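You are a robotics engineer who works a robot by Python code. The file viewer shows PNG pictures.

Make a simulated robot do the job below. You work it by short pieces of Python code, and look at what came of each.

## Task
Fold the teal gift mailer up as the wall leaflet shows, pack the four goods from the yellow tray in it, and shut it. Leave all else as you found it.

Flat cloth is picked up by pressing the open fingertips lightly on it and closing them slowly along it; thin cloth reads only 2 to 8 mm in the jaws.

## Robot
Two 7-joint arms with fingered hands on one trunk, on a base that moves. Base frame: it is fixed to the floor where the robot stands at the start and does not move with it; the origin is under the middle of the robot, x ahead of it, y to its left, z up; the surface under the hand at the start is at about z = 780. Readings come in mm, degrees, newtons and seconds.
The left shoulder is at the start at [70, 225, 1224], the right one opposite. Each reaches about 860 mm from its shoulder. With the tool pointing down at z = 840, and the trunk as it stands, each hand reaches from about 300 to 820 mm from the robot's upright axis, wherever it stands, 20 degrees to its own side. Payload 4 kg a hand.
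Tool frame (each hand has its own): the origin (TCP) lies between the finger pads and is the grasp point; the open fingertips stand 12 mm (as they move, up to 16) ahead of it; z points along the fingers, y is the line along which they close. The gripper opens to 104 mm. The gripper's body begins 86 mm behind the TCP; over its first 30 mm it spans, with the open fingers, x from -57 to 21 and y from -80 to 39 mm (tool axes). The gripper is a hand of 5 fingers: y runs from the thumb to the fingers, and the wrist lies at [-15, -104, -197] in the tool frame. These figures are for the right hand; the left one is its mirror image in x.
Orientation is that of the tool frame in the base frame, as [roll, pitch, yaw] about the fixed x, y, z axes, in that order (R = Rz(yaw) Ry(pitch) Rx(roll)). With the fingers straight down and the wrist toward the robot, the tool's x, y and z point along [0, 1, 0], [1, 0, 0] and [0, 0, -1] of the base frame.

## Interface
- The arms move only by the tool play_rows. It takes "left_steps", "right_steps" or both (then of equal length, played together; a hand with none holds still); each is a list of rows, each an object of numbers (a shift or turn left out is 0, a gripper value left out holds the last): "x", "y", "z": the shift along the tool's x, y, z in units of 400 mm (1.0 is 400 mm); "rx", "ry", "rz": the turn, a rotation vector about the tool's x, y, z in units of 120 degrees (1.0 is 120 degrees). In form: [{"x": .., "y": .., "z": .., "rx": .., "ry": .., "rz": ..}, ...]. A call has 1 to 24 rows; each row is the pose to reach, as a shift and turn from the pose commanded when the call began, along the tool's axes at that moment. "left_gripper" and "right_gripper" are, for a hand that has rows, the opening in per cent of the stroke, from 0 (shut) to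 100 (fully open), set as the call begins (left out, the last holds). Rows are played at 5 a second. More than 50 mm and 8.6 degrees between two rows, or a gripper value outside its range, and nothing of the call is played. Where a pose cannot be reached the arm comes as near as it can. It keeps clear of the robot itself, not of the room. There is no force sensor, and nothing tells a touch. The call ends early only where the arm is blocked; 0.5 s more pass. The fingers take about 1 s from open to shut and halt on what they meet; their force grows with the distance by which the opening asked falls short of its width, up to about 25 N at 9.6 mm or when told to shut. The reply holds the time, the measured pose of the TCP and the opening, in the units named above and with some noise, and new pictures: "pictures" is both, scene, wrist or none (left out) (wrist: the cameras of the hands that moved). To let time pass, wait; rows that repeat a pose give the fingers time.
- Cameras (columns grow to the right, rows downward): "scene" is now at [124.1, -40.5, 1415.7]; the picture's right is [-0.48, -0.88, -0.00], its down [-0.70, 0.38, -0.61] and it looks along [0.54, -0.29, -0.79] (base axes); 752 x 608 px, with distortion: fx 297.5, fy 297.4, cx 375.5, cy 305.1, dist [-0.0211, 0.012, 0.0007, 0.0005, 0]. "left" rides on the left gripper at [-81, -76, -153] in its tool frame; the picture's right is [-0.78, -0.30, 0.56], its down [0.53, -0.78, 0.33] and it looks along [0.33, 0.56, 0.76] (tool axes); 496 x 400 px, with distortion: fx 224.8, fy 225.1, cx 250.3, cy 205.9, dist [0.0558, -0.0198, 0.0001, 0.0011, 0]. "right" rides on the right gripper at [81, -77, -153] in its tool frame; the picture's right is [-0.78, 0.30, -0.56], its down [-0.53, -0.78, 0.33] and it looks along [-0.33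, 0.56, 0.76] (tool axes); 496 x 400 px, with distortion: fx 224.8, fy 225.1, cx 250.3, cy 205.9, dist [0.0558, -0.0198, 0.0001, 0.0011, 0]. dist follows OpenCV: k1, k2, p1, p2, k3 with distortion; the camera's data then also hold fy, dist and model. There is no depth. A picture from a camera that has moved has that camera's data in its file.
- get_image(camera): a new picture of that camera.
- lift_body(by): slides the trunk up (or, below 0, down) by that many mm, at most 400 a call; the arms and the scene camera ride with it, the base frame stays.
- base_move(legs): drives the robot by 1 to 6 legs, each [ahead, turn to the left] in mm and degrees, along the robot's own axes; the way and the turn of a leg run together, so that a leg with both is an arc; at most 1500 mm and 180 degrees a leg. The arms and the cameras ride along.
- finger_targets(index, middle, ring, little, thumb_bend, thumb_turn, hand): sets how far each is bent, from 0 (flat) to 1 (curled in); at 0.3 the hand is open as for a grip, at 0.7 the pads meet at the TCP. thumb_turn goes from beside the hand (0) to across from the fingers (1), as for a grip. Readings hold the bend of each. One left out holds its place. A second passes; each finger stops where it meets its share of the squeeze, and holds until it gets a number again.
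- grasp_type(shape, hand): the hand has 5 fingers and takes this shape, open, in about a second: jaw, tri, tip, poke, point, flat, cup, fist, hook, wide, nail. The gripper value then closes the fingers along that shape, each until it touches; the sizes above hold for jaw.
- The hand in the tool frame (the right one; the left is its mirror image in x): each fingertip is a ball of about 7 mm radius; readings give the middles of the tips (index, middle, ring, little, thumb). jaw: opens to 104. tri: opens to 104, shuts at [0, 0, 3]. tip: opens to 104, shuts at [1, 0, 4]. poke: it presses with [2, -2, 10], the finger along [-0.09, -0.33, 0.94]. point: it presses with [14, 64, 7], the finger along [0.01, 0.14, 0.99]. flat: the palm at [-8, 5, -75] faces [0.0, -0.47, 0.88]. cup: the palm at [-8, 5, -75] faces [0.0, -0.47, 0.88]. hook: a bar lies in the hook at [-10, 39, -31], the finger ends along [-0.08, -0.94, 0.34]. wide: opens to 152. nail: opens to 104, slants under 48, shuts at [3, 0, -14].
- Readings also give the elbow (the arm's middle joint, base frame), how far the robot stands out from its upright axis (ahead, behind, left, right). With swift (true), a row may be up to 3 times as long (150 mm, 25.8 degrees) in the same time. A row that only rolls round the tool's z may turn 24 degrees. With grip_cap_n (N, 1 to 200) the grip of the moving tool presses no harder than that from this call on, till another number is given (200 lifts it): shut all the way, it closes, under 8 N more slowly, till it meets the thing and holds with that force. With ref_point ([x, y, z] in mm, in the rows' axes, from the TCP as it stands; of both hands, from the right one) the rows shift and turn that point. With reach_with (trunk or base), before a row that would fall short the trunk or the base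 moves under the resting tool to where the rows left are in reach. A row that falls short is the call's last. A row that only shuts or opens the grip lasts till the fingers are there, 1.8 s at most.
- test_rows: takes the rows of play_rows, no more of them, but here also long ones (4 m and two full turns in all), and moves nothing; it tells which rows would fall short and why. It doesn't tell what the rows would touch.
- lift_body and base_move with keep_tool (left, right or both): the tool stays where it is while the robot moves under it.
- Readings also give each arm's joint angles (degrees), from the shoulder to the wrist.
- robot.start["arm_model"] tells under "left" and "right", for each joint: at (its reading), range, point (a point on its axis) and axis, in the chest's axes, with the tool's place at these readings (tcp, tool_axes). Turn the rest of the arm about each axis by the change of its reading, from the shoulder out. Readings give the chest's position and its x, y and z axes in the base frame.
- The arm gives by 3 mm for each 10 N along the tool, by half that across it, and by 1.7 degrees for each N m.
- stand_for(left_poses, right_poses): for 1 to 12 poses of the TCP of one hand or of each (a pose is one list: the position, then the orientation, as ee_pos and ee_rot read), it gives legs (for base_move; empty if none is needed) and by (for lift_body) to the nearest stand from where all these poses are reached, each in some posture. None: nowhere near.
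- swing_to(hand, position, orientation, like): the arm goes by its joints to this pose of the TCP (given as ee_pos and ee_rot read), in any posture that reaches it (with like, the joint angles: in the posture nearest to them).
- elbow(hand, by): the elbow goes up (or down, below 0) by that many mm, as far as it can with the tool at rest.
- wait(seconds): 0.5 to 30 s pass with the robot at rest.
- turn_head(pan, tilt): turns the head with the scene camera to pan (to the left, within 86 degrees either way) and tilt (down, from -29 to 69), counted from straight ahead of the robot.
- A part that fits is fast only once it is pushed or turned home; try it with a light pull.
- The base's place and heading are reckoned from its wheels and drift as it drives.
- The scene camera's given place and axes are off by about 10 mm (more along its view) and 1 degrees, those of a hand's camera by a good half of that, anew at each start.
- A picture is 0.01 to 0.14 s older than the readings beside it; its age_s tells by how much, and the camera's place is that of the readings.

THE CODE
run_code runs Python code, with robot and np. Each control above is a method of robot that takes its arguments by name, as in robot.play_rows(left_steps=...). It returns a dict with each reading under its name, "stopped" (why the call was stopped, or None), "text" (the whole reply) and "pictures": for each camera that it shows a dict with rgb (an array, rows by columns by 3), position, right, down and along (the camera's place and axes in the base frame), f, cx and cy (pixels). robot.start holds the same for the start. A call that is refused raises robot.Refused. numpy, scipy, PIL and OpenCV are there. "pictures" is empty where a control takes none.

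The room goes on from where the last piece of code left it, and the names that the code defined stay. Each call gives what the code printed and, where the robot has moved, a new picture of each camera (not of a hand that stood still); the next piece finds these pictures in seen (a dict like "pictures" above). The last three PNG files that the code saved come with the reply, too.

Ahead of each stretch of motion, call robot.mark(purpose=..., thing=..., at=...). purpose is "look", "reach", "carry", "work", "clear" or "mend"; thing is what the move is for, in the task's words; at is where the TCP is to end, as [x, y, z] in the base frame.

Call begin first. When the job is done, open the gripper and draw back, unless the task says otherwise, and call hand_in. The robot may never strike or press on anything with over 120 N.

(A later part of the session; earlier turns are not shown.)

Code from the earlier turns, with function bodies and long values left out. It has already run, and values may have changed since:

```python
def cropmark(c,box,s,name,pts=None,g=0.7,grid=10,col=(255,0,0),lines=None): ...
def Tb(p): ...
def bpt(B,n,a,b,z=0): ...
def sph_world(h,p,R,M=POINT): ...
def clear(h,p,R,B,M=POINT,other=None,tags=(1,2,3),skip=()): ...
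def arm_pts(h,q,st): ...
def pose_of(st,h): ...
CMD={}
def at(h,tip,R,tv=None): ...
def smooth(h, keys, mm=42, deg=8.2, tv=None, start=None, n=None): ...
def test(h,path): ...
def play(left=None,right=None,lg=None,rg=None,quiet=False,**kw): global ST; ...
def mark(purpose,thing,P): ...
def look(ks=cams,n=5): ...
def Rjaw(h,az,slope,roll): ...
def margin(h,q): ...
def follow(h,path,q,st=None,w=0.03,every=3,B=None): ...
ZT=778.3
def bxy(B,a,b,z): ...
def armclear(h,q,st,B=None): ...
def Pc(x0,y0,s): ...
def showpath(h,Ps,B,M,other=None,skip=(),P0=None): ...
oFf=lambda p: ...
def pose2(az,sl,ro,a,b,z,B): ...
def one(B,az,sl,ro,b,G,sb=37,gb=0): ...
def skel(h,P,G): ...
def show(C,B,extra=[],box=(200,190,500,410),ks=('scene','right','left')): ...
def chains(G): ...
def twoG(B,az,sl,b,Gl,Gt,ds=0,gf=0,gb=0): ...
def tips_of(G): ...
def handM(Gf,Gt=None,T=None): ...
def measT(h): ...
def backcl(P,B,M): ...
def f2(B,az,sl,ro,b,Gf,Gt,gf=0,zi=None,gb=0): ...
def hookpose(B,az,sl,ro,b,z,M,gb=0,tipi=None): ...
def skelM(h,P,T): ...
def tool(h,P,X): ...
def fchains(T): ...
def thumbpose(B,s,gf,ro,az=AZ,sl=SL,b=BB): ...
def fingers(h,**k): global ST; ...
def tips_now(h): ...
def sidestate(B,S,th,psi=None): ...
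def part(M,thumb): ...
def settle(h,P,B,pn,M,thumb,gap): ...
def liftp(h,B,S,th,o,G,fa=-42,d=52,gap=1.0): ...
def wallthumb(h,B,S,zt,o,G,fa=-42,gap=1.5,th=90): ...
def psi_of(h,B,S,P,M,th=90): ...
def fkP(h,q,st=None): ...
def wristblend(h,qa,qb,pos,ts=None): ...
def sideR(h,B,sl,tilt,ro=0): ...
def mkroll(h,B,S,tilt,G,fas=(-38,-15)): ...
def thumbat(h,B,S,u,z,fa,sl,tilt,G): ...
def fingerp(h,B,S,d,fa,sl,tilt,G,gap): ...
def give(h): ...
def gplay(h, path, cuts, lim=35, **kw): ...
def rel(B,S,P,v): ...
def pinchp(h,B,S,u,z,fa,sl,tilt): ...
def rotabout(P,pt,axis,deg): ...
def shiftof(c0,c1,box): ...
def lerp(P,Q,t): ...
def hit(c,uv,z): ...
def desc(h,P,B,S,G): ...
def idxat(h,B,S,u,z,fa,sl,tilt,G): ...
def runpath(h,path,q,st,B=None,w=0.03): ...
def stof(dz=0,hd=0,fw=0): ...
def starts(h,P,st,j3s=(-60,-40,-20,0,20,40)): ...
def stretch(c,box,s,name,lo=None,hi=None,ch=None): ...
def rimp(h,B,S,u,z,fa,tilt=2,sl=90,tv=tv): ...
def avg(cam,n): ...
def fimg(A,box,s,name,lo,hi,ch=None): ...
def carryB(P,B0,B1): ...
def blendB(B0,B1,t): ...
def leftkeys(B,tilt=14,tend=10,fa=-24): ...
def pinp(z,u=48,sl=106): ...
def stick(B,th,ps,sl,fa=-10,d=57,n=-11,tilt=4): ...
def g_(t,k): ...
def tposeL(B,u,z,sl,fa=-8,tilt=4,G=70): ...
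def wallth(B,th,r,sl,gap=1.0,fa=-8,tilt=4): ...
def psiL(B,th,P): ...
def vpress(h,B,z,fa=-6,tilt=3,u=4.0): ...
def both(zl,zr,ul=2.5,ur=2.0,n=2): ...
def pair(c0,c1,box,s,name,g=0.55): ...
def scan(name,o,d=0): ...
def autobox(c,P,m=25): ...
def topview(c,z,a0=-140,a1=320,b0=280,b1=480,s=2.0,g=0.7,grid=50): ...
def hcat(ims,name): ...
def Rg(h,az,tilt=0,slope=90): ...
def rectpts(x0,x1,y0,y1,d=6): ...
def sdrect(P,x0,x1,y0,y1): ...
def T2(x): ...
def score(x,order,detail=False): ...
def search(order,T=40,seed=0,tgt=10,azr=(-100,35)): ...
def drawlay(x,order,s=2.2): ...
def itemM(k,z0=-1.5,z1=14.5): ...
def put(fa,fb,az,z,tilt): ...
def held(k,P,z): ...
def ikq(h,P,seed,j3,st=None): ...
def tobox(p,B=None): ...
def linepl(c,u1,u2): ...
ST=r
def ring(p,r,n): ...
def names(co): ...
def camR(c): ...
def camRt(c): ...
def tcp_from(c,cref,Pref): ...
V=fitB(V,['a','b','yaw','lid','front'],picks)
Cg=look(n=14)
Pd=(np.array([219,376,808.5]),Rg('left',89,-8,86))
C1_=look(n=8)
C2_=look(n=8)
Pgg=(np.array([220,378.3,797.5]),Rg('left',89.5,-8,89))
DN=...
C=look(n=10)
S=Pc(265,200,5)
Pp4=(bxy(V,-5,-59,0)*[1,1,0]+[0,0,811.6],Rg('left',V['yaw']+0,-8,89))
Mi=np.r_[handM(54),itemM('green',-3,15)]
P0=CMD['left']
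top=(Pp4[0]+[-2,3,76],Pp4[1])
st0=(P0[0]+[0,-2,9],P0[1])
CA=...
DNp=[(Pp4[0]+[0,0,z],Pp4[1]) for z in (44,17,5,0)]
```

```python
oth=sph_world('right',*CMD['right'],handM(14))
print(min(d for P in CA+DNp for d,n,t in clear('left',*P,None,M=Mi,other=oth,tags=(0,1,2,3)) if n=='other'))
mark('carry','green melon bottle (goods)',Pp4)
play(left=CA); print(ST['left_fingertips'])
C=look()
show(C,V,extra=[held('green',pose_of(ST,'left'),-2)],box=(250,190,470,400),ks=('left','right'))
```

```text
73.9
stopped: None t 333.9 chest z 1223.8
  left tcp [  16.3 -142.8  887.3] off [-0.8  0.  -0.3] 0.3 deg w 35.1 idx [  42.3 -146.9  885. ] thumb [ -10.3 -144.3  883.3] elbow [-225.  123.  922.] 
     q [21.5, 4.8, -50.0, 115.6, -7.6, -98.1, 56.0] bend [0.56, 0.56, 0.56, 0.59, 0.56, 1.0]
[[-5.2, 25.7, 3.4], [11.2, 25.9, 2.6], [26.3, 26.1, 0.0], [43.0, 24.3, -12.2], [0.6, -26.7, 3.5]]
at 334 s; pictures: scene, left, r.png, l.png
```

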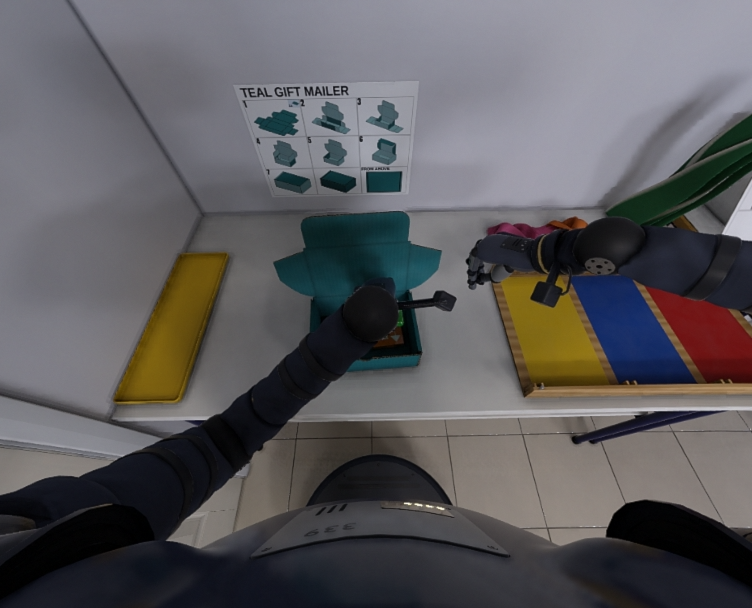

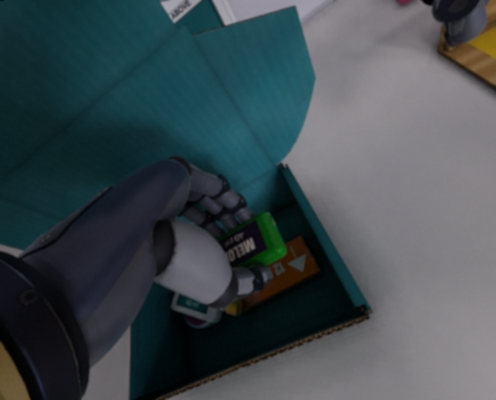

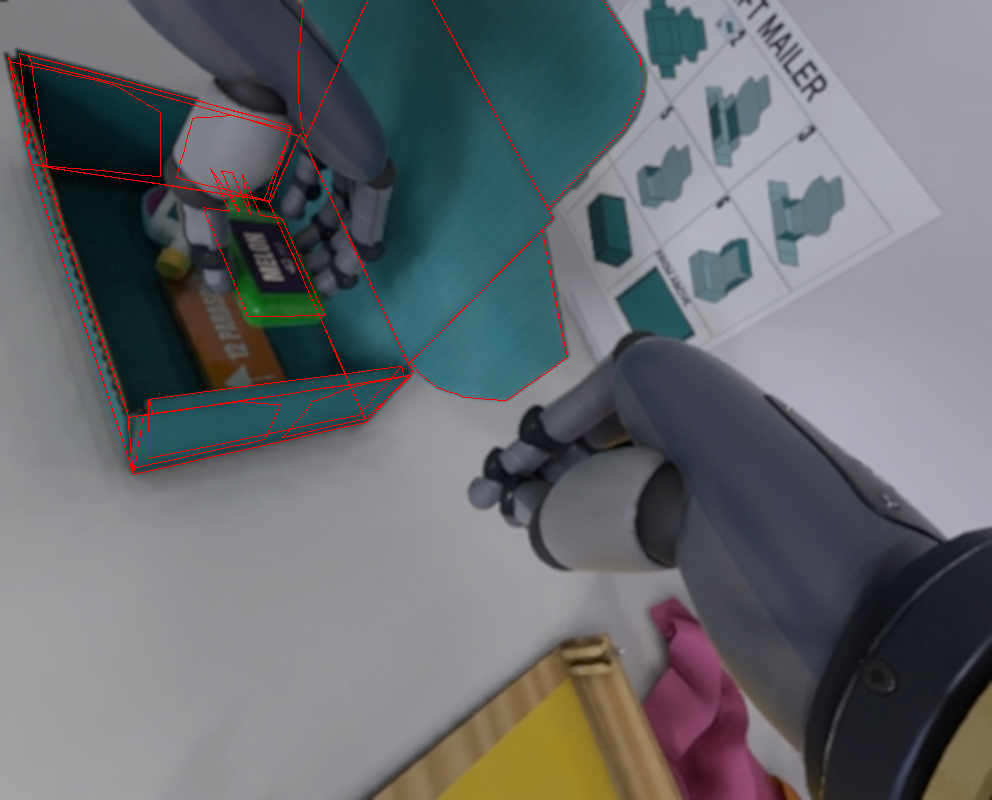

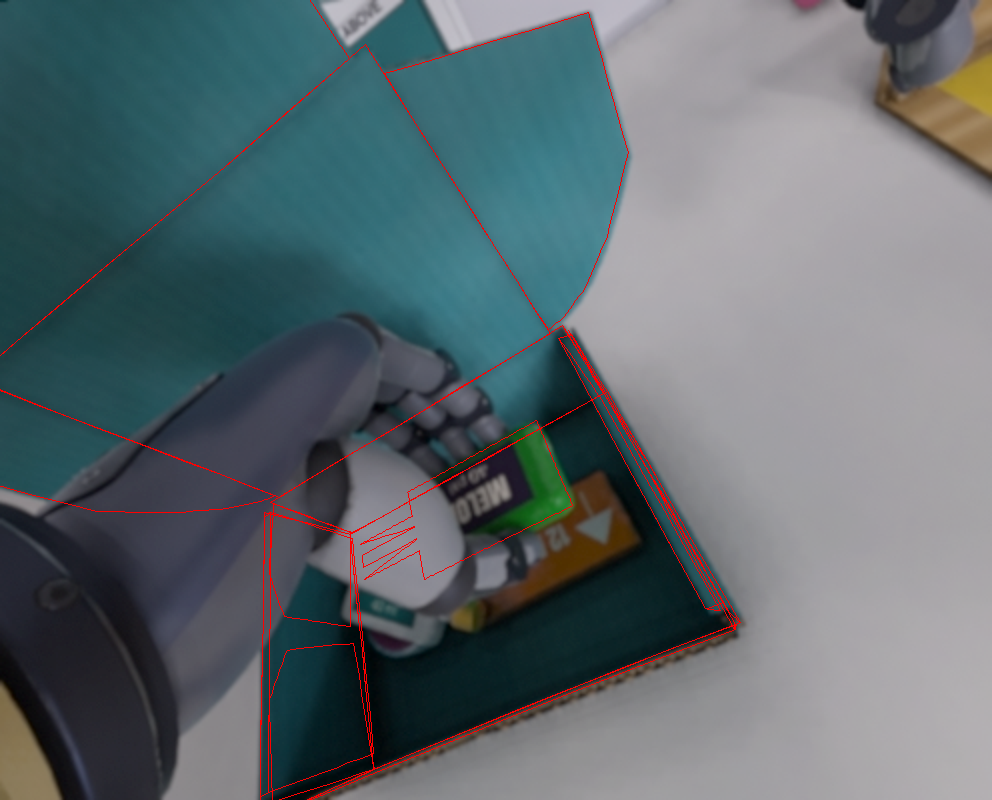

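```python
play(left=DNp); print(give('left'),ST['left_fingertips'])
C=look()
if give('left')<25:
    mark('clear','green melon bottle (goods)',(Pp4[0]+[0,0,90],Pp4[1]))
    play(left=[CMD['left']],lg=34); print(ST['left_fingertips'])
C1_=look()
pair(C['right'],C1_['right'],(20,50,210,240),3.3,'s.png')
pair(C['left'],C1_['left'],(150,130,390,350),2.8,'l.png')
```

```text
stopped: None t 335.0 chest z 1223.8
  left tcp [  18.5 -145.1  810.2] off [-0.6  0.7 -1.4] 0.2 deg w 34.6 idx [  44.8 -150.4  807.4] thumb [  -8.1 -146.6  806.2] elbow [-257.  137.  908.] 
     q [16.2, 7.0, -51.8, 107.0, -10.9, -84.7, 59.4] bend [0.56, 0.56, 0.56, 0.59, 0.56, 1.0]
8.304299967653307 [[-6.4, 25.8, 4.1], [10.5, 25.8, 3.3], [27.8, 25.5, 0.2], [43.5, 23.0, -11.4], [0.6, -26.7, 3.5]]
stopped: None t 336.3 chest z 1223.7
  left tcp [  18.3 -145.3  809.9] off [-0.8  0.5 -1.7] 0.2 deg w 51.2 idx [  52.3 -149.6  807.4] thumb [ -15.3 -147.4  806.4] elbow [-257.  137.  908.] 
     q [16.2, 7.0, -51.8, 107.0, -10.9, -84.7, 59.4] bend [0.5, 0.5, 0.5, 0.5, 0.5, 1.0]
[[-5.9, 33.6, 3.9], [11.6, 32.8, 3.8], [26.9, 33.0, 1.2], [43.1, 35.3, -12.1], [0.4, -33.7, 2.9]]
at 336 s; pictures: scene, left, s.png, l.png
```

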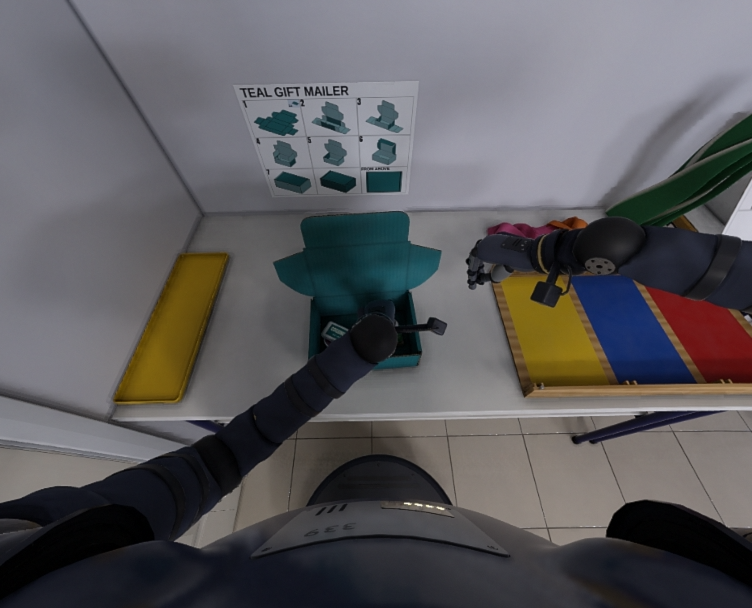

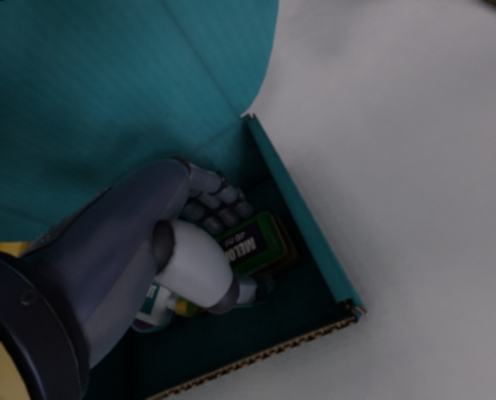

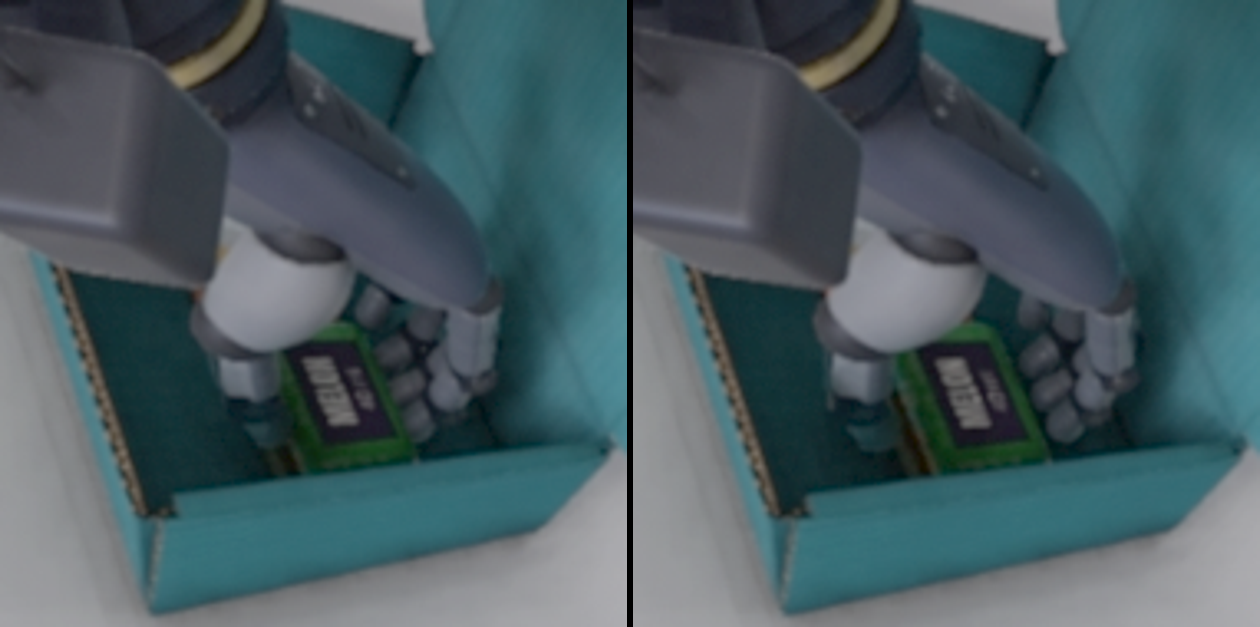

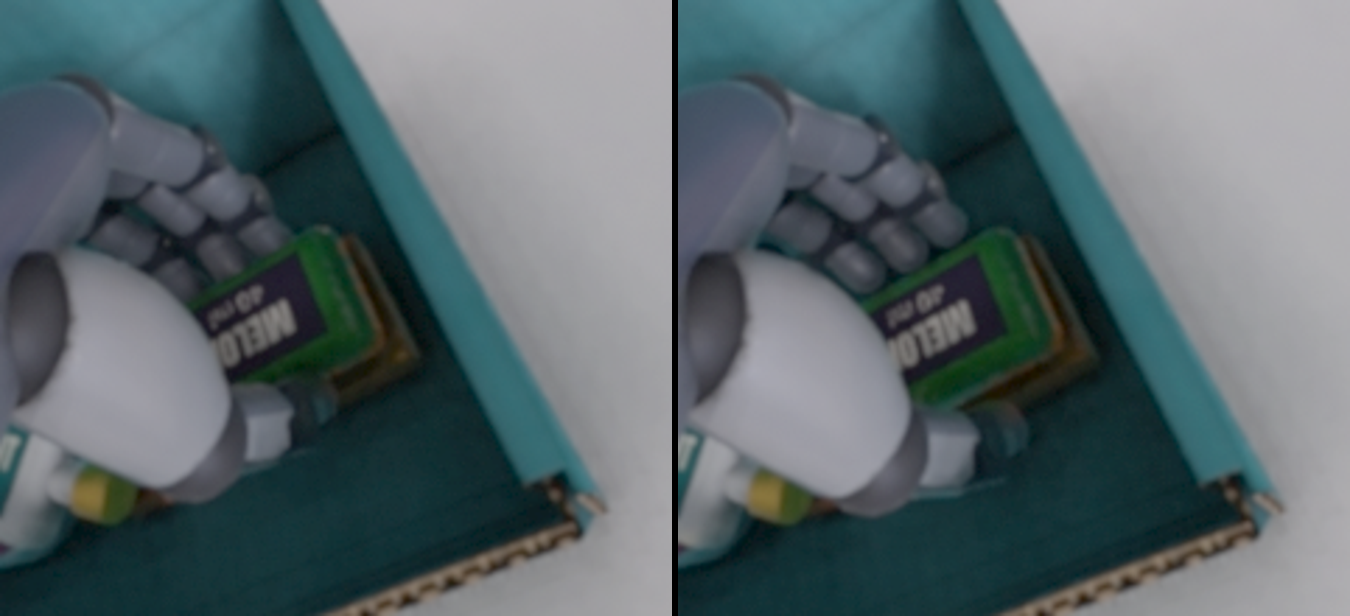

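```python
print(bpt(dict(V,tuck=90),'tuck',364,0)-bpt(V,'tuck',296.5,0), tobox(bpt(dict(V,dustL=90),'dustL',240,168)), tobox(bpt(dict(V,lid=94.4),'lid',296.5,0)))
def Tmix(Gim,Grl,Gt):
    return np.r_[tips_of(Gim)[:2],tips_of(Grl)[2:4],tips_of(Gt)[4:]]
def Mmix(Gim,Grl,Gt): return handM(0,T=Tmix(Gim,Grl,Gt))
TV=np.array([0,0,3.5])
def tuckP(B,phi,hab,s=45,fb=0,h='left'):
    return at(h,bpt(dict(B,tuck=phi),'tuck',296.5+s,fb),Rg(h,B['yaw'],0,90-hab),TV)
def flapP(h,B,psi,th_=8,x=46,r=106,off=0):
    sg=1 if h=='left' else -1
    return at(h,bpt(B,'dustL' if sg>0 else 'dustR',149.7+r,sg*(102.5+x)),Rjaw(h,B['yaw']-sg*(90-psi),th_,90),TV+[0,off,0])
def Bc(lam,fl,tk=55): return dict(V,lid=lam+4.4,dustL=fl,dustR=fl,tuck=tk)
Mp=Mmix(17,66,17)
for lam,fl,psi in ((-4.4,0,15),(-4.4,45,42),(0,100,68),(25,100,68),(50,98,68),(56,98,68)):
    for th_ in (0,10,20):
        B=Bc(lam,fl); PL=flapP('left',B,psi,th_); PR=flapP('right',B,psi,th_)
        print(lam,fl,psi,th_,tobox(PL[0]).round(),clear('left',*PL,B,M=Mp,other=sph_world('right',*PR,Mp),tags=(0,1,2,3),skip=('dustL',)),clear('left',*PL,B,M=Mp,tags=(1,2,3))[0])
```

```text
[-67.16  -4.23   5.3 ] [ 22.06 102.5  170.94] [-66.53  -0.    75.78]
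-4.4 0 15 0 [ 87. 152. 181.] [(37.2, 'lid', 0), (56.7, 'tuck', 0), (87.8, 'outL', 0)] (4.8, 'dustL', 1)
-4.4 0 15 10 [ 88. 152. 182.] [(37.2, 'lid', 0), (56.0, 'tuck', 0), (93.6, 'outL', 0)] (5.0, 'dustL', 1)
-4.4 0 15 20 [ 88. 152. 183.] [(37.2, 'lid', 0), (55.4, 'tuck', 0), (96.7, 'outL', 0)] (5.3, 'dustL', 1)
-4.4 45 42 0 [ 54. 138. 184.] [(37.9, 'lid', 0), (54.2, 'tuck', 0), (77.4, 'outL', 0)] (8.7, 'dustL', 1)
-4.4 45 42 10 [ 54. 138. 185.] [(37.4, 'lid', 0), (53.4, 'tuck', 0), (83.6, 'outL', 0)] (8.9, 'dustL', 1)
-4.4 45 42 20 [ 54. 137. 185.] [(36.4, 'lid', 0), (52.7, 'tuck', 0), (90.1, 'outL', 0)] (8.9, 'dustL', 1)
0 100 68 0 [ 32.  96. 182.] [(34.2, 'lid', 0), (45.1, 'tuck', 0), (46.4, 'other', 2)] (1.6, 'dustL', 1)
0 100 68 10 [ 32.  96. 182.] [(33.3, 'lid', 0), (44.7, 'tuck', 0), (46.1, 'other', 2)] (1.4, 'dustL', 1)
0 100 68 20 [ 32.  96. 183.] [(32.3, 'lid', 0), (41.2, 'other', 2), (44.4, 'tuck', 0)] (0.8, 'dustL', 1)
25 100 68 0 [ -9.  96. 153.] [(25.8, 'outL', 2), (26.9, 'rimL', 2), (27.7, 'front', 2)] (-0.2, 'dustL', 1)
25 100 68 10 [ -9.  96. 153.] [(31.2, 'lid', 0), (34.3, 'outL', 0), (34.3, 'rimL', 0)] (0.4, 'dustL', 1)
25 100 68 20 [ -9.  96. 154.] [(30.5, 'lid', 0), (39.0, 'tuck', 2), (39.6, 'outL', 0)] (2.1, 'dustL', 1)
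50 98 68 0 [-33.  97. 109.] [(7.2, 'outL', 0), (7.2, 'rimL', 0), (11.8, 'inL', 0)] (4.1, 'dustL', 1)
50 98 68 10 [-33.  97. 110.] [(9.2, 'outL', 0), (9.2, 'rimL', 0), (12.4, 'inL', 0)] (5.4, 'dustL', 1)
50 98 68 20 [-33.  97. 110.] [(9.4, 'tuck', 2), (11.4, 'outL', 0), (11.4, 'rimL', 0)] (6.3, 'dustL', 1)
56 98 68 0 [-36.  97.  97.] [(0.3, 'inL', 0), (0.3, 'rimL', 0), (1.2, 'outL', 0)] (3.8, 'outL', 1)
56 98 68 10 [-36.  97.  98.] [(0.9, 'inL', 0), (0.9, 'rimL', 0), (2.7, 'outL', 0)] (5.7, 'outL', 1)
56 98 68 20 [-36.  97.  98.] [(1.2, 'inL', 0), (1.2, 'rimL', 0), (1.9, 'tuck', 2)] (1.9, 'tuck', 2)
at 336 s; pictures: none, as the robot has not moved
```

```python
def seq(h,keys,P0): return smooth(h,keys,start=P0)
def sim(h,path,q,B=None,st=None,tag=''):
    st=ST if st is None else st
    Qs,wm,c_,dq=runpath(h,path,np.array(q,float),st,B)
    print(tag,len(path),'rows end',Qs[-1].round(),'elbow',arm_pts(h,Qs[-1],st)[1].round(),'margin %.0f'%wm,c_,'dq %.0f'%dq,'min|j6| %.0f'%np.abs(Qs[:,5]).min()); return Qs[-1]
P0=CMD['left']; T0=tuckP(V,0,14)
pre=(T0[0]+[0,0,40],T0[1])
L1=seq('left',[(P0[0]+[-2,0,80],P0[1]),(np.array([20,-115,1000.]),lerp(P0,T0,0.6)[1]),(T0[0]+[-45,-3,48],T0[1]),pre,T0],P0)
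L2=[tuckP(V,p,14+(84-14)*p/103) for p in np.linspace(0,103,12)[1:]]
L3=[tuckP(V,p,h_) for p,h_ in ((88,78),(74,72),(62,66))]
F0={h:flapP(h,Bc(-4.4,0),15,10,r=108) for h in ('left','right')}
L4=seq('left',[(L3[-1][0]+[-50,60,0],lerp(L3[-1],F0['left'],0.2)[1]),(F0['left'][0]+[-25,75,25],lerp(L3[-1],F0['left'],0.85)[1]),(F0['left'][0]+[0,35,5],F0['left'][1]),F0['left']],L3[-1])
def foldpath(h): return [flapP(h,Bc(-4.4+4.4*f/100,f),15+53*f/100,10,r=108) for f in np.linspace(0,100,11)[1:]]
def drawpath(h): return [flapP(h,Bc(l,100),68,10,r=108) for l in np.linspace(0,50,8)[1:]]
PR0=CMD['right']
R4=seq('right',[(F0['right'][0]+[-15,-60,5],lerp(PR0,F0['right'],0.85)[1]),F0['right']],PR0)
for fw in (0,-60):
    st=stof(fw=fw); print('fw',fw)
    q=np.array(ST['left_joint angles'])
    for n,p in (('L1',L1),('L2',L2),('L3',L3),('L4',L4),('L5',foldpath('left')),('L6',drawpath('left'))): q=sim('left',p,q,None,st,n)
    q=np.array(ST['right_joint angles'])
    for n,p in (('R4',R4),('R5',foldpath('right')),('R6',drawpath('right'))): q=sim('right',p,q,None,st,n)
```

```text
fw 0
L1 11 rows end [  33.  -10.  -29.  115.  -21. -104.   23.] elbow [-172.   43.  962.] margin -91 (-4, 'torso') dq 14 min|j6| 89
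L2 11 rows end [  11.   17.  -61.  103. -105.  -68.   99.] elbow [-292.  191.  910.] margin 15 (13, 'torso') dq 11 min|j6| 62
L3 3 rows end [  8.  12. -53. 120. -77. -60.  69.] elbow [-305.  165.  902.] margin 24 (27, 'torso') dq 11 min|j6| 60
L4 13 rows end [  5.  56. -30. 110.  16.  -1. 118.] elbow [-325.  383. 1035.] margin 2 (-53, 'handle') dq 12 min|j6| 1
L5 10 rows end [-27. -22. -16. 124. -74. -27. 131.] elbow [-482.  -13.  943.] margin -4 (-127, 'torso') dq 23 min|j6| 8
L6 7 rows end [-28.   6. -33. 117. -89. -52. 167.] elbow [-499.  141.  925.] margin 5 (-100, 'torso') dq 8 min|j6| 33
R4 12 rows end [ 25.  52. -50. 104. 125.  -1.  11.] elbow [-268. -589. 1035.] margin 25 (105, 'rackF') dq 10 min|j6| 1
R5 10 rows end [ 17.  25. -66. 120. 125.  85. -20.] elbow [-272. -458.  931.] margin 19 (62, 'torso') dq 14 min|j6| 13
R6 7 rows end [ -5.  22. -58. 115. 106.  73. -12.] elbow [-387. -444.  912.] margin 23 (-6, 'torso') dq 4 min|j6| 73
fw -60
L1 11 rows end [  53.   10.  -47.  103.    7. -100.   50.] elbow [-149.  155. 1040.] margin 1 (28, 'torso') dq 8 min|j6| 85
L2 11 rows end [ 27.  19. -71.  95. -92. -76. 102.] elbow [-270.  200.  943.] margin 17 (58, 'torso') dq 10 min|j6| 74
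L3 3 rows end [ 25.  17. -60. 111. -66. -68.  77.] elbow [-277.  192.  936.] margin 33 (53, 'torso') dq 9 min|j6| 68
L4 13 rows end [ 23.  55. -44.  99.  20.   2. 119.] elbow [-327.  376. 1044.] margin 11 (-58, 'handle') dq 12 min|j6| 2
L5 10 rows end [-14. -20. -13. 116. -68. -32. 127.] elbow [-477.   -3.  920.] margin 3 (-118, 'torso') dq 18 min|j6| 6
L6 7 rows end [-20.   1. -27. 112. -84. -47. 161.] elbow [-517.  110.  908.] margin 8 (-91, 'torso') dq 6 min|j6| 36
R4 12 rows end [ 31.  45. -48.  92. 122.  -9.  13.] elbow [-291. -558. 1021.] margin 34 (102, 'rackF') dq 16 min|j6| 9
R5 10 rows end [ 29.  25. -70. 112. 135.  85. -14.] elbow [-273. -461.  960.] margin 21 (73, 'torso') dq 16 min|j6| 7
R6 7 rows end [  5.  22. -58. 109. 115.  72. -12.] elbow [-392. -441.  912.] margin 30 (43, 'torso') dq 5 min|j6| 72
at 336 s; pictures: none, as the robot has not moved
```

```python
def options(h,P,seed,st=None,B=None,j3s=range(-80,21,20)):
    st=ST if st is None else st; out=[]; q=np.array(seed,float)
    for j3 in j3s:
        try: q2=ikq(h,P,seed,j3,st)
        except AssertionError: continue
        if abs(q2[2]-j3)<6: out.append(q2); print('     ',q2.round(),arm_pts(h,q2,st)[1].round(),'m %.0f'%margin(h,q2).min(),armclear(h,q2,st,B))
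    return out
KP={'tuck0':(tuckP(V,0,28),[40,10,-45,110,0,-95,45]),'tuck1':(tuckP(V,103,82),[15,17,-60,103,-100,-68,99]),
'flap0':(flapP('left',Bc(-4.4,0),32,35,r=108),[15,25,-20,110,10,-45,100]),
'flap1':(flapP('left',Bc(0,100),68,25,r=108),[10,15,-45,125,-50,-70,130]),
'flap2':(flapP('left',Bc(50,100),68,12,r=108),[0,15,-50,120,-80,-65,150])}
for fw in (0,-70):
    print('FW',fw)
    for n,(P,seed) in KP.items():
        print(' ',n,'wrist',(P[0]+P[1]@[15,-104,-197]).round()); options('left',P,seed,stof(fw=fw))
```

```text
FW 0
  tuck0 wrist [ -71.  -77. 1173.]
      [  70.   25.  -80.  121.    9. -101.   84.] [ -68.  229. 1123.] m 14 [(104, 'torso'), (158, 'wall')]
      [  50.   18.  -60.  121.   -6. -102.   62.] [-108.  194. 1027.] m 13 [(80, 'torso'), (176, 'handle')]
      [ 30.   1. -40. 121. -24. -95.  36.] [-182.  104.  946.] m 20 [(29, 'torso'), (112, 'table')]
      [ 16. -22. -25. 121. -38. -80.  11.] [-264.  -19.  937.] m 1 [(-39, 'torso'), (136, 'table')]
  tuck1 wrist [-146.  -82.  919.]
      [ 27.  22. -80. 105. -89. -84.  95.] [-216.  219.  946.] m 31 [(64, 'torso'), (92, 'table')]
      [  10.   16.  -60.  105. -103.  -66.   97.] [-296.  190.  909.] m 39 [(39, 'torso'), (90, 'table')]
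      [  -6.    3.  -40.  105. -124.  -46.  108.] [-381.  120.  894.] m 26 [(-22, 'torso'), (90, 'table')]
      [ -17.  -15.  -23.  105. -163.  -33.  136.] [-439.   22.  916.] m 1 [(-109, 'torso'), (92, 'table')]
  flap0 wrist [ -86.  147. 1064.]
      [ 51.  67. -80. 128.  -2. -50. 149.] [-240.  408. 1134.] m 16 [(-21, 'wall'), (34, 'handle')]
      [ 34.  64. -60. 128.   2. -50. 139.] [-260.  402. 1097.] m 16 [(-15, 'wall'), (-5, 'handle')]
      [ 18.  58. -40. 128.   6. -51. 125.] [-286.  385. 1050.] m 16 [(-52, 'handle'), (2, 'wall')]
      [  4.  43. -20. 128.  12. -54. 102.] [-320.  332.  979.] m 16 [(0, 'handle'), (55, 'wall')]
      [ -1.  14.  -0. 128.  18. -62.  66.] [-348.  191.  903.] m 16 [(34, 'torso'), (153, 'table')]
      [  4. -20.  20. 128.  16. -73.  29.] [-320.    9.  913.] m 3 [(-62, 'torso'), (148, 'table')]
  flap1 wrist [-162.  -29. 1033.]
      [  37.   34.  -80.  129.  -30. -111.  162.] [-186.  278.  997.] m 4 [(78, 'handle'), (94, 'torso')]
      [  17.   27.  -60.  129.  -42. -100.  146.] [-262.  249.  939.] m 15 [(69, 'torso'), (92, 'handle')]
      [ -2.  12. -40. 129. -53. -81. 129.] [-359.  169.  898.] m 15 [(22, 'torso'), (161, 'table')]
      [-21. -21. -20. 129. -59. -48. 104.] [-456.  -11.  933.] m 2 [(-126, 'torso'), (194, 'table')]
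  flap2 wrist [-239.  -30.  916.]
      [ -5.  27. -60. 119. -72. -84. 169.] [-376.  248.  922.] m 3 [(1, 'torso'), (100, 'handle')]
      [-22.  13. -40. 119. -82. -62. 164.] [-469.  179.  918.] m 8 [(-36, 'torso'), (114, 'table')]
      [-37. -12. -20. 119. -99. -31. 164.] [-539.   40.  955.] m 8 [(-103, 'torso'), (114, 'table')]
FW -70
  tuck0 wrist [ -71.  -77. 1173.]
      [ 73.  24. -80. 108.  12. -90.  82.] [-132.  225. 1138.] m 25 [(104, 'torso'), (162, 'wall')]
      [ 56.  18. -60. 108.  -1. -91.  63.] [-159.  195. 1053.] m 24 [(86, 'torso'), (158, 'handle')]
      [ 40.   4. -40. 108. -16. -88.  41.] [-208.  123.  980.] m 27 [(47, 'torso'), (151, 'table')]
      [ 26. -19. -20. 108. -32. -76.  15.] [-278.   -2.  955.] m 4 [(-14, 'torso'), (158, 'table')]
  tuck1 wrist [-146.  -82.  919.]
      [ 35.  20. -80.  95. -82. -82. 102.] [-244.  209.  968.] m 33 [(69, 'torso'), (92, 'table')]
      [ 20.  15. -60.  95. -96. -66. 101.] [-310.  182.  923.] m 38 [(44, 'torso'), (92, 'table')]
      [   6.    3.  -40.   95. -116.  -47.  108.] [-381.  121.  897.] m 26 [(7, 'torso'), (90, 'table')]
      [  -5.  -15.  -20.   95. -156.  -31.  134.] [-439.   23.  906.] m 8 [(-88, 'torso'), (92, 'table')]
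  flap0 wrist [ -86.  147. 1064.]
      [ 57.  60. -80. 114.   6. -45. 143.] [-272.  388. 1127.] m 29 [(-1, 'wall'), (23, 'handle')]
      [ 41.  57. -60. 114.  10. -46. 130.] [-292.  379. 1083.] m 30 [(-19, 'handle'), (8, 'wall')]
      [ 26.  49. -40. 114.  14. -49. 114.] [-314.  355. 1029.] m 30 [(-25, 'handle'), (32, 'wall')]
      [ 15.  34. -20. 114.  17. -53.  91.] [-340.  294.  961.] m 30 [(42, 'handle'), (86, 'torso')]
      [ 10.  10.  -0. 114.  18. -62.  61.] [-353.  169.  907.] m 30 [(32, 'torso'), (158, 'table')]
      [ 15. -17.  20. 114.  13. -70.  31.] [-333.   23.  922.] m 6 [(-22, 'torso'), (159, 'table')]
  flap1 wrist [-162.  -29. 1033.]
      [  46.   33.  -80.  119.  -20. -104.  165.] [-220.  275. 1026.] m 7 [(63, 'handle'), (99, 'torso')]
      [ 28.  27. -60. 119. -32. -96. 149.] [-280.  249.  962.] m 19 [(77, 'torso'), (85, 'handle')]
      [ 11.  14. -40. 119. -44. -82. 132.] [-355.  180.  909.] m 25 [(36, 'torso'), (163, 'handle')]
      [ -4. -12. -20. 119. -53. -59. 110.] [-435.   41.  902.] m 11 [(-70, 'torso'), (182, 'table')]
  flap2 wrist [-239.  -30.  916.]
      [  7.  26. -60. 112. -62. -83. 169.] [-385.  244.  923.] m 3 [(58, 'torso'), (103, 'handle')]
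      [ -9.  13. -40. 112. -72. -64. 161.] [-468.  180.  902.] m 11 [(10, 'torso'), (114, 'table')]
      [-22.  -9. -20. 112. -84. -37. 154.] [-537.   58.  916.] m 14 [(-79, 'torso'), (114, 'table')]
at 336 s; pictures: none, as the robot has not moved
```

```python
P0=CMD['left']; T0=tuckP(V,18,26,s=45,fb=-3)
Mo=handM(66)
over=(T0[0]+[0,0,36],T0[1])
print(tobox(T0[0]).round(1),clear('left',*T0,V,M=Mo,tags=(0,1,2,3)),clear('left',*over,V,M=Mo,tags=(0,1,2,3)))
s1=(P0[0]+[0,0,22],P0[1])
L1=[s1]+smooth('left',[(P0[0]+[-1,2,75],lerp(P0,T0,0.08)[1]),(np.array([35,-120,990.]),lerp(P0,T0,0.7)[1]),(over[0]+[-38,-5,0],T0[1]),(over[0]+[-8,0,0],T0[1])],start=s1,mm=46)+[(T0[0]+[-1,0,17],T0[1]),T0]
showpath('left',L1,V,Mo,other=sph_world('right',*CMD['right'],handM(14)))
L2=[tuckP(V,p,26+(82-26)*(p-18)/85,fb=-3) for p in np.linspace(18,103,9)[1:]]
print(test('left',L1+L2))
q=sim('left',L1,ST['left_joint angles'],V); q=sim('left',L2,q,None)
showpath('left',L2,[dict(V,tuck=p) for p in np.linspace(18,103,9)[1:]],Mp,P0=T0,skip=('tuck',))
```

```text
[ 79.7  -3.  269. ] [(2.4, 'tuck', 0), (42.3, 'lid', 0), (96.2, 'dustL', 0)] [(21.2, 'tuck', 0), (69.3, 'lid', 0), (122.3, 'dustR', 0)]
   0 [  19. -146.  834.] d 22 0.0 [(22.2, 'front', 1), (22.4, 'lid', 1)]
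   1 [  18. -145.  862.] d 28 1.1 [(26.2, 'lid', 1), (30.1, 'front', 0)]
   2 [  19. -142.  901.] d 40 3.3 [(30.9, 'lid', 1), (51.3, 'front', 0)]
   3 [  24. -134.  940.] d 40 6.0 [(32.5, 'lid', 1), (37.4, 'tuck', 1)]
   4 [  32. -123.  978.] d 40 6.0 [(31.6, 'tuck', 1), (31.9, 'lid', 1)]
   5 [  40. -113. 1016.] d 40 3.8 [(28.6, 'tuck', 1), (39.9, 'lid', 0)]
   6 [  46. -103. 1054.] d 40 2.5 [(25.8, 'tuck', 1), (63.5, 'lid', 0)]
   7 [  64.  -89. 1083.] d 37 3.6 [(26.3, 'tuck', 0), (86.7, 'lid', 0)]
   8 [  92.  -85. 1083.] d 28 0.0 [(18.5, 'tuck', 0), (73.8, 'lid', 0)]
   9 [  99.  -85. 1064.] d 20 0.0 [(6.4, 'tuck', 0), (54.6, 'lid', 0)]
   10 [ 100.  -85. 1047.] d 17 0.0 [(2.4, 'tuck', 0), (42.3, 'lid', 0)]
every row is in reach
 11 rows end [ 31.   0. -41. 122. -24. -98.  36.] elbow [-180.  100.  947.] margin 5 (23, 'torso') dq 6 min|j6| 88
 8 rows end [  12.   17.  -63.  105. -101.  -69.   97.] elbow [-283.  194.  913.] margin 18 (27, 'torso') dq 11 min|j6| 66
   0 [  92.  -85. 1044.] d 9 7.0 [(37.2, 'lid', 0), (95.2, 'dustL', 0)]
   1 [  84.  -86. 1040.] d 9 7.0 [(37.8, 'lid', 0), (94.1, 'dustL', 0)]
   2 [  78.  -86. 1034.] d 9 7.0 [(37.8, 'lid', 0), (92.8, 'dustL', 0)]
   3 [  72.  -86. 1028.] d 9 7.0 [(37.3, 'lid', 0), (91.3, 'dustL', 0)]
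   4 [  68.  -87. 1020.] d 9 7.0 [(36.8, 'lid', 0), (89.6, 'dustL', 0)]
   5 [  65.  -87. 1012.] d 9 7.0 [(36.3, 'lid', 0), (87.8, 'dustL', 0)]
   6 [  64.  -87. 1003.] d 9 7.0 [(35.8, 'lid', 0), (84.2, 'front', 2)]
   7 [ 64. -87. 994.] d 9 7.0 [(35.2, 'lid', 0), (54.3, 'front', 2)]
at 336 s; pictures: scene
```

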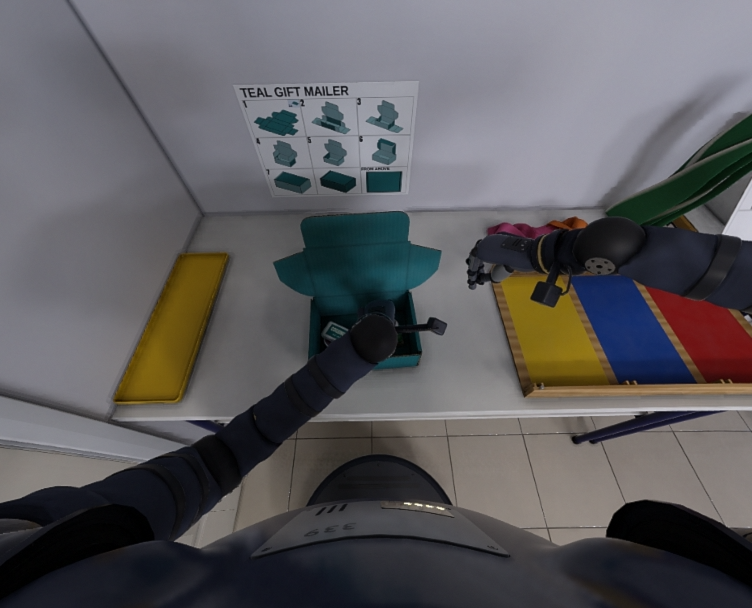

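```python
T0=tuckP(V,13,25,s=45,fb=-3); over=(T0[0]+[0,0,36],T0[1])
L1=[s1]+smooth('left',[(P0[0]+[-1,2,75],lerp(P0,T0,0.08)[1]),(np.array([35,-120,990.]),lerp(P0,T0,0.7)[1]),(over[0]+[-40,-5,0],T0[1]),(over[0]+[-8,0,0],T0[1])],start=s1,mm=46)+[(T0[0]+[0,0,17],T0[1]),T0]
mark('reach','teal gift mailer tuck flap',T0)
play(left=L1); print(ST['left_fingertips'])
C=look()
show(C,V,box=(250,150,470,400))
```

```text
stopped: None t 338.9 chest z 1223.5
  left tcp [ 104.7  -84.3 1048.1] off [ 0.6  0.1 -0. ] 0.3 deg w 51.1 idx [ 137.1  -88.2 1058.8] thumb [  76.4  -85.7 1031.2] elbow [-149.  139.  972.] 
     q [37.9, 7.2, -46.6, 121.6, -15.5, -101.9, 45.2] bend [0.5, 0.5, 0.5, 0.5, 0.5, 1.0]
[[-5.9, 33.6, 3.9], [11.6, 32.8, 3.8], [26.9, 33.0, 1.2], [43.1, 35.3, -12.1], [0.3, -32.8, 3.3]]
at 339 s; pictures: scene, left, s.png, r.png, l.png
```

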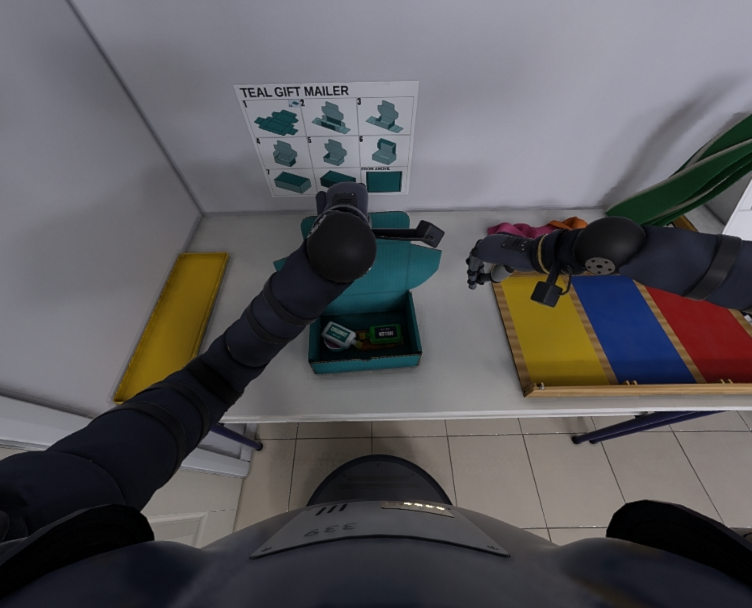

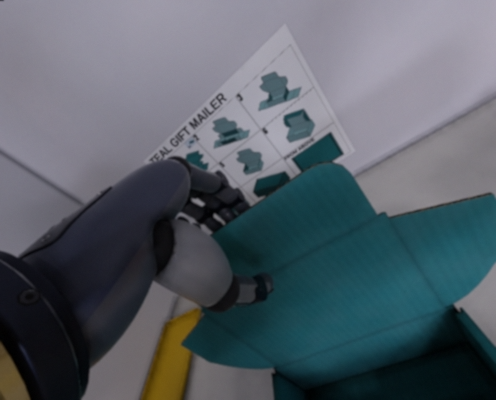

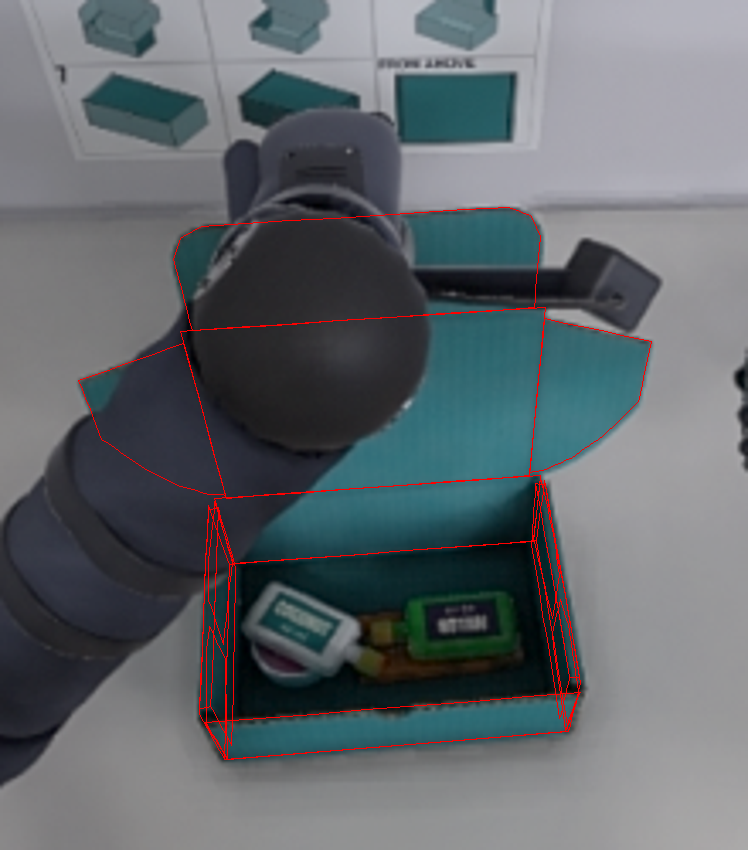

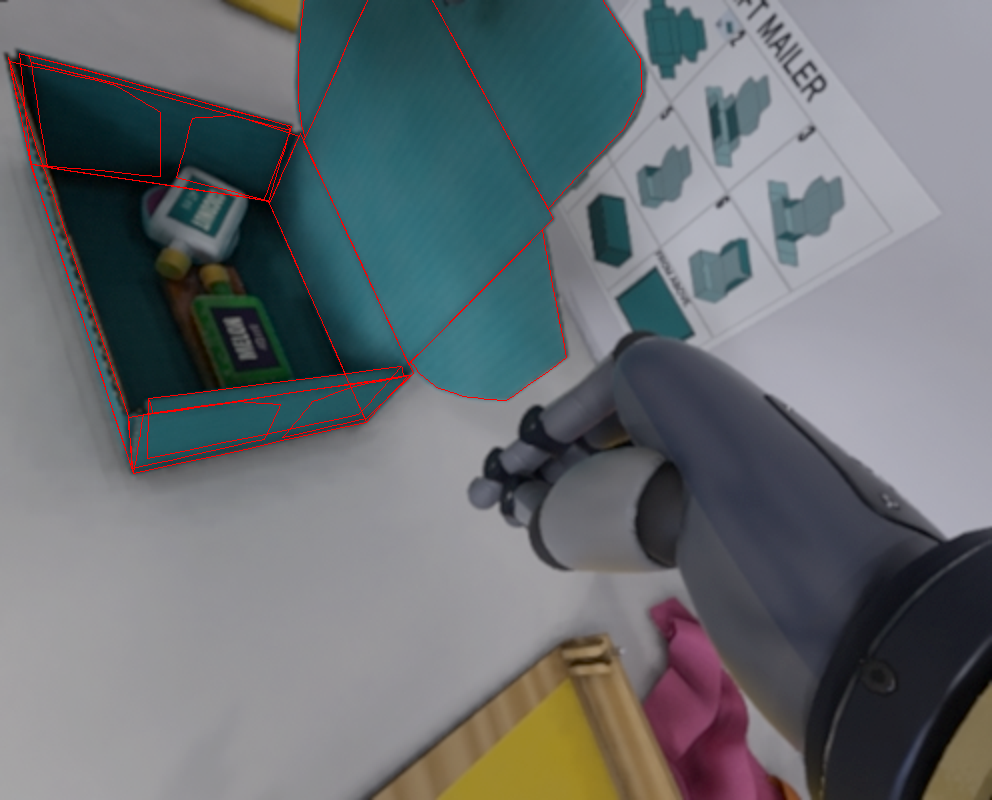

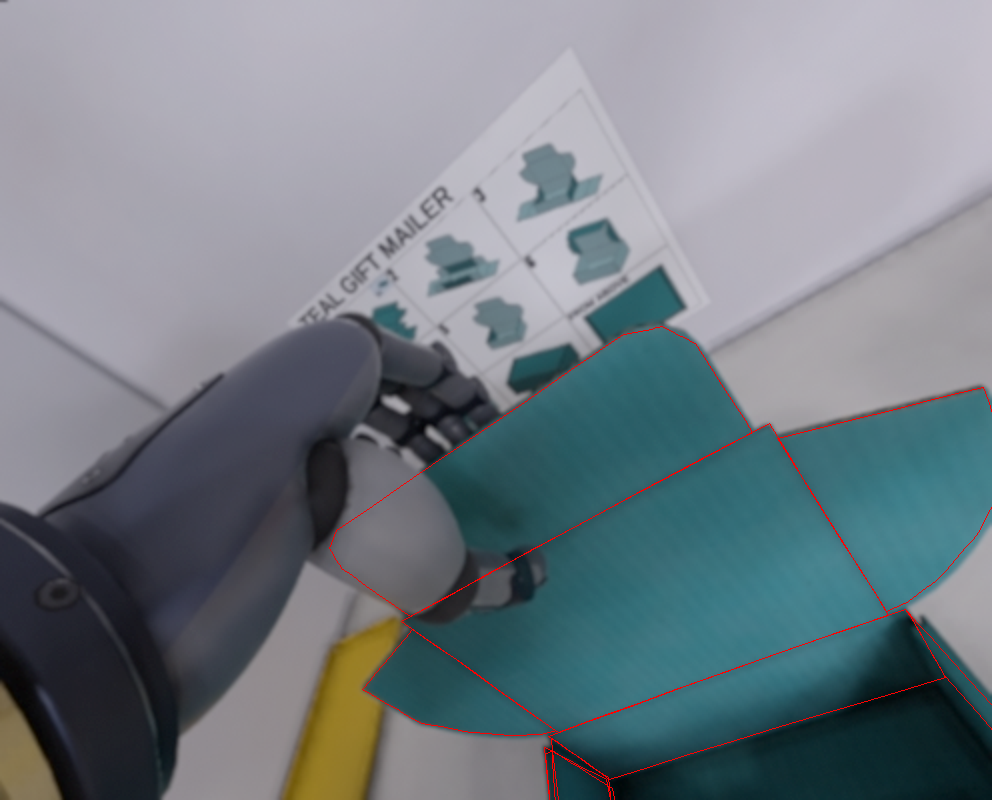

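```python
mark('work','teal gift mailer tuck flap',tuckP(V,103,82,fb=-3))
fingers('left',index=0.72,middle=0.72,thumb_bend=0.72)
C=look()
show(C,dict(V,tuck=13),box=(250,150,470,400))
```

```text
stopped: None t 340.2 chest z 1223.9
  left tcp [ 104.3  -85.1 1049.5] off [ 0.2 -0.8  1.4] 0.4 deg w 0.2 idx [ 112.6  -90.3 1049.5] thumb [  97.8  -89.4 1044.1] elbow [-147.  137.  973.] 
     q [38.0, 7.1, -46.6, 121.7, -15.4, -102.0, 45.1] bend [0.7, 0.7, 0.5, 0.5, 0.69, 1.0]
[[-5.7, 7.3, 3.4], [11.1, 6.6, 3.4], [26.9, 33.0, 1.2], [43.1, 35.3, -12.1], [-3.9, -8.4, 2.0]]
at 340 s; pictures: scene, left, s.png, r.png, l.png
```

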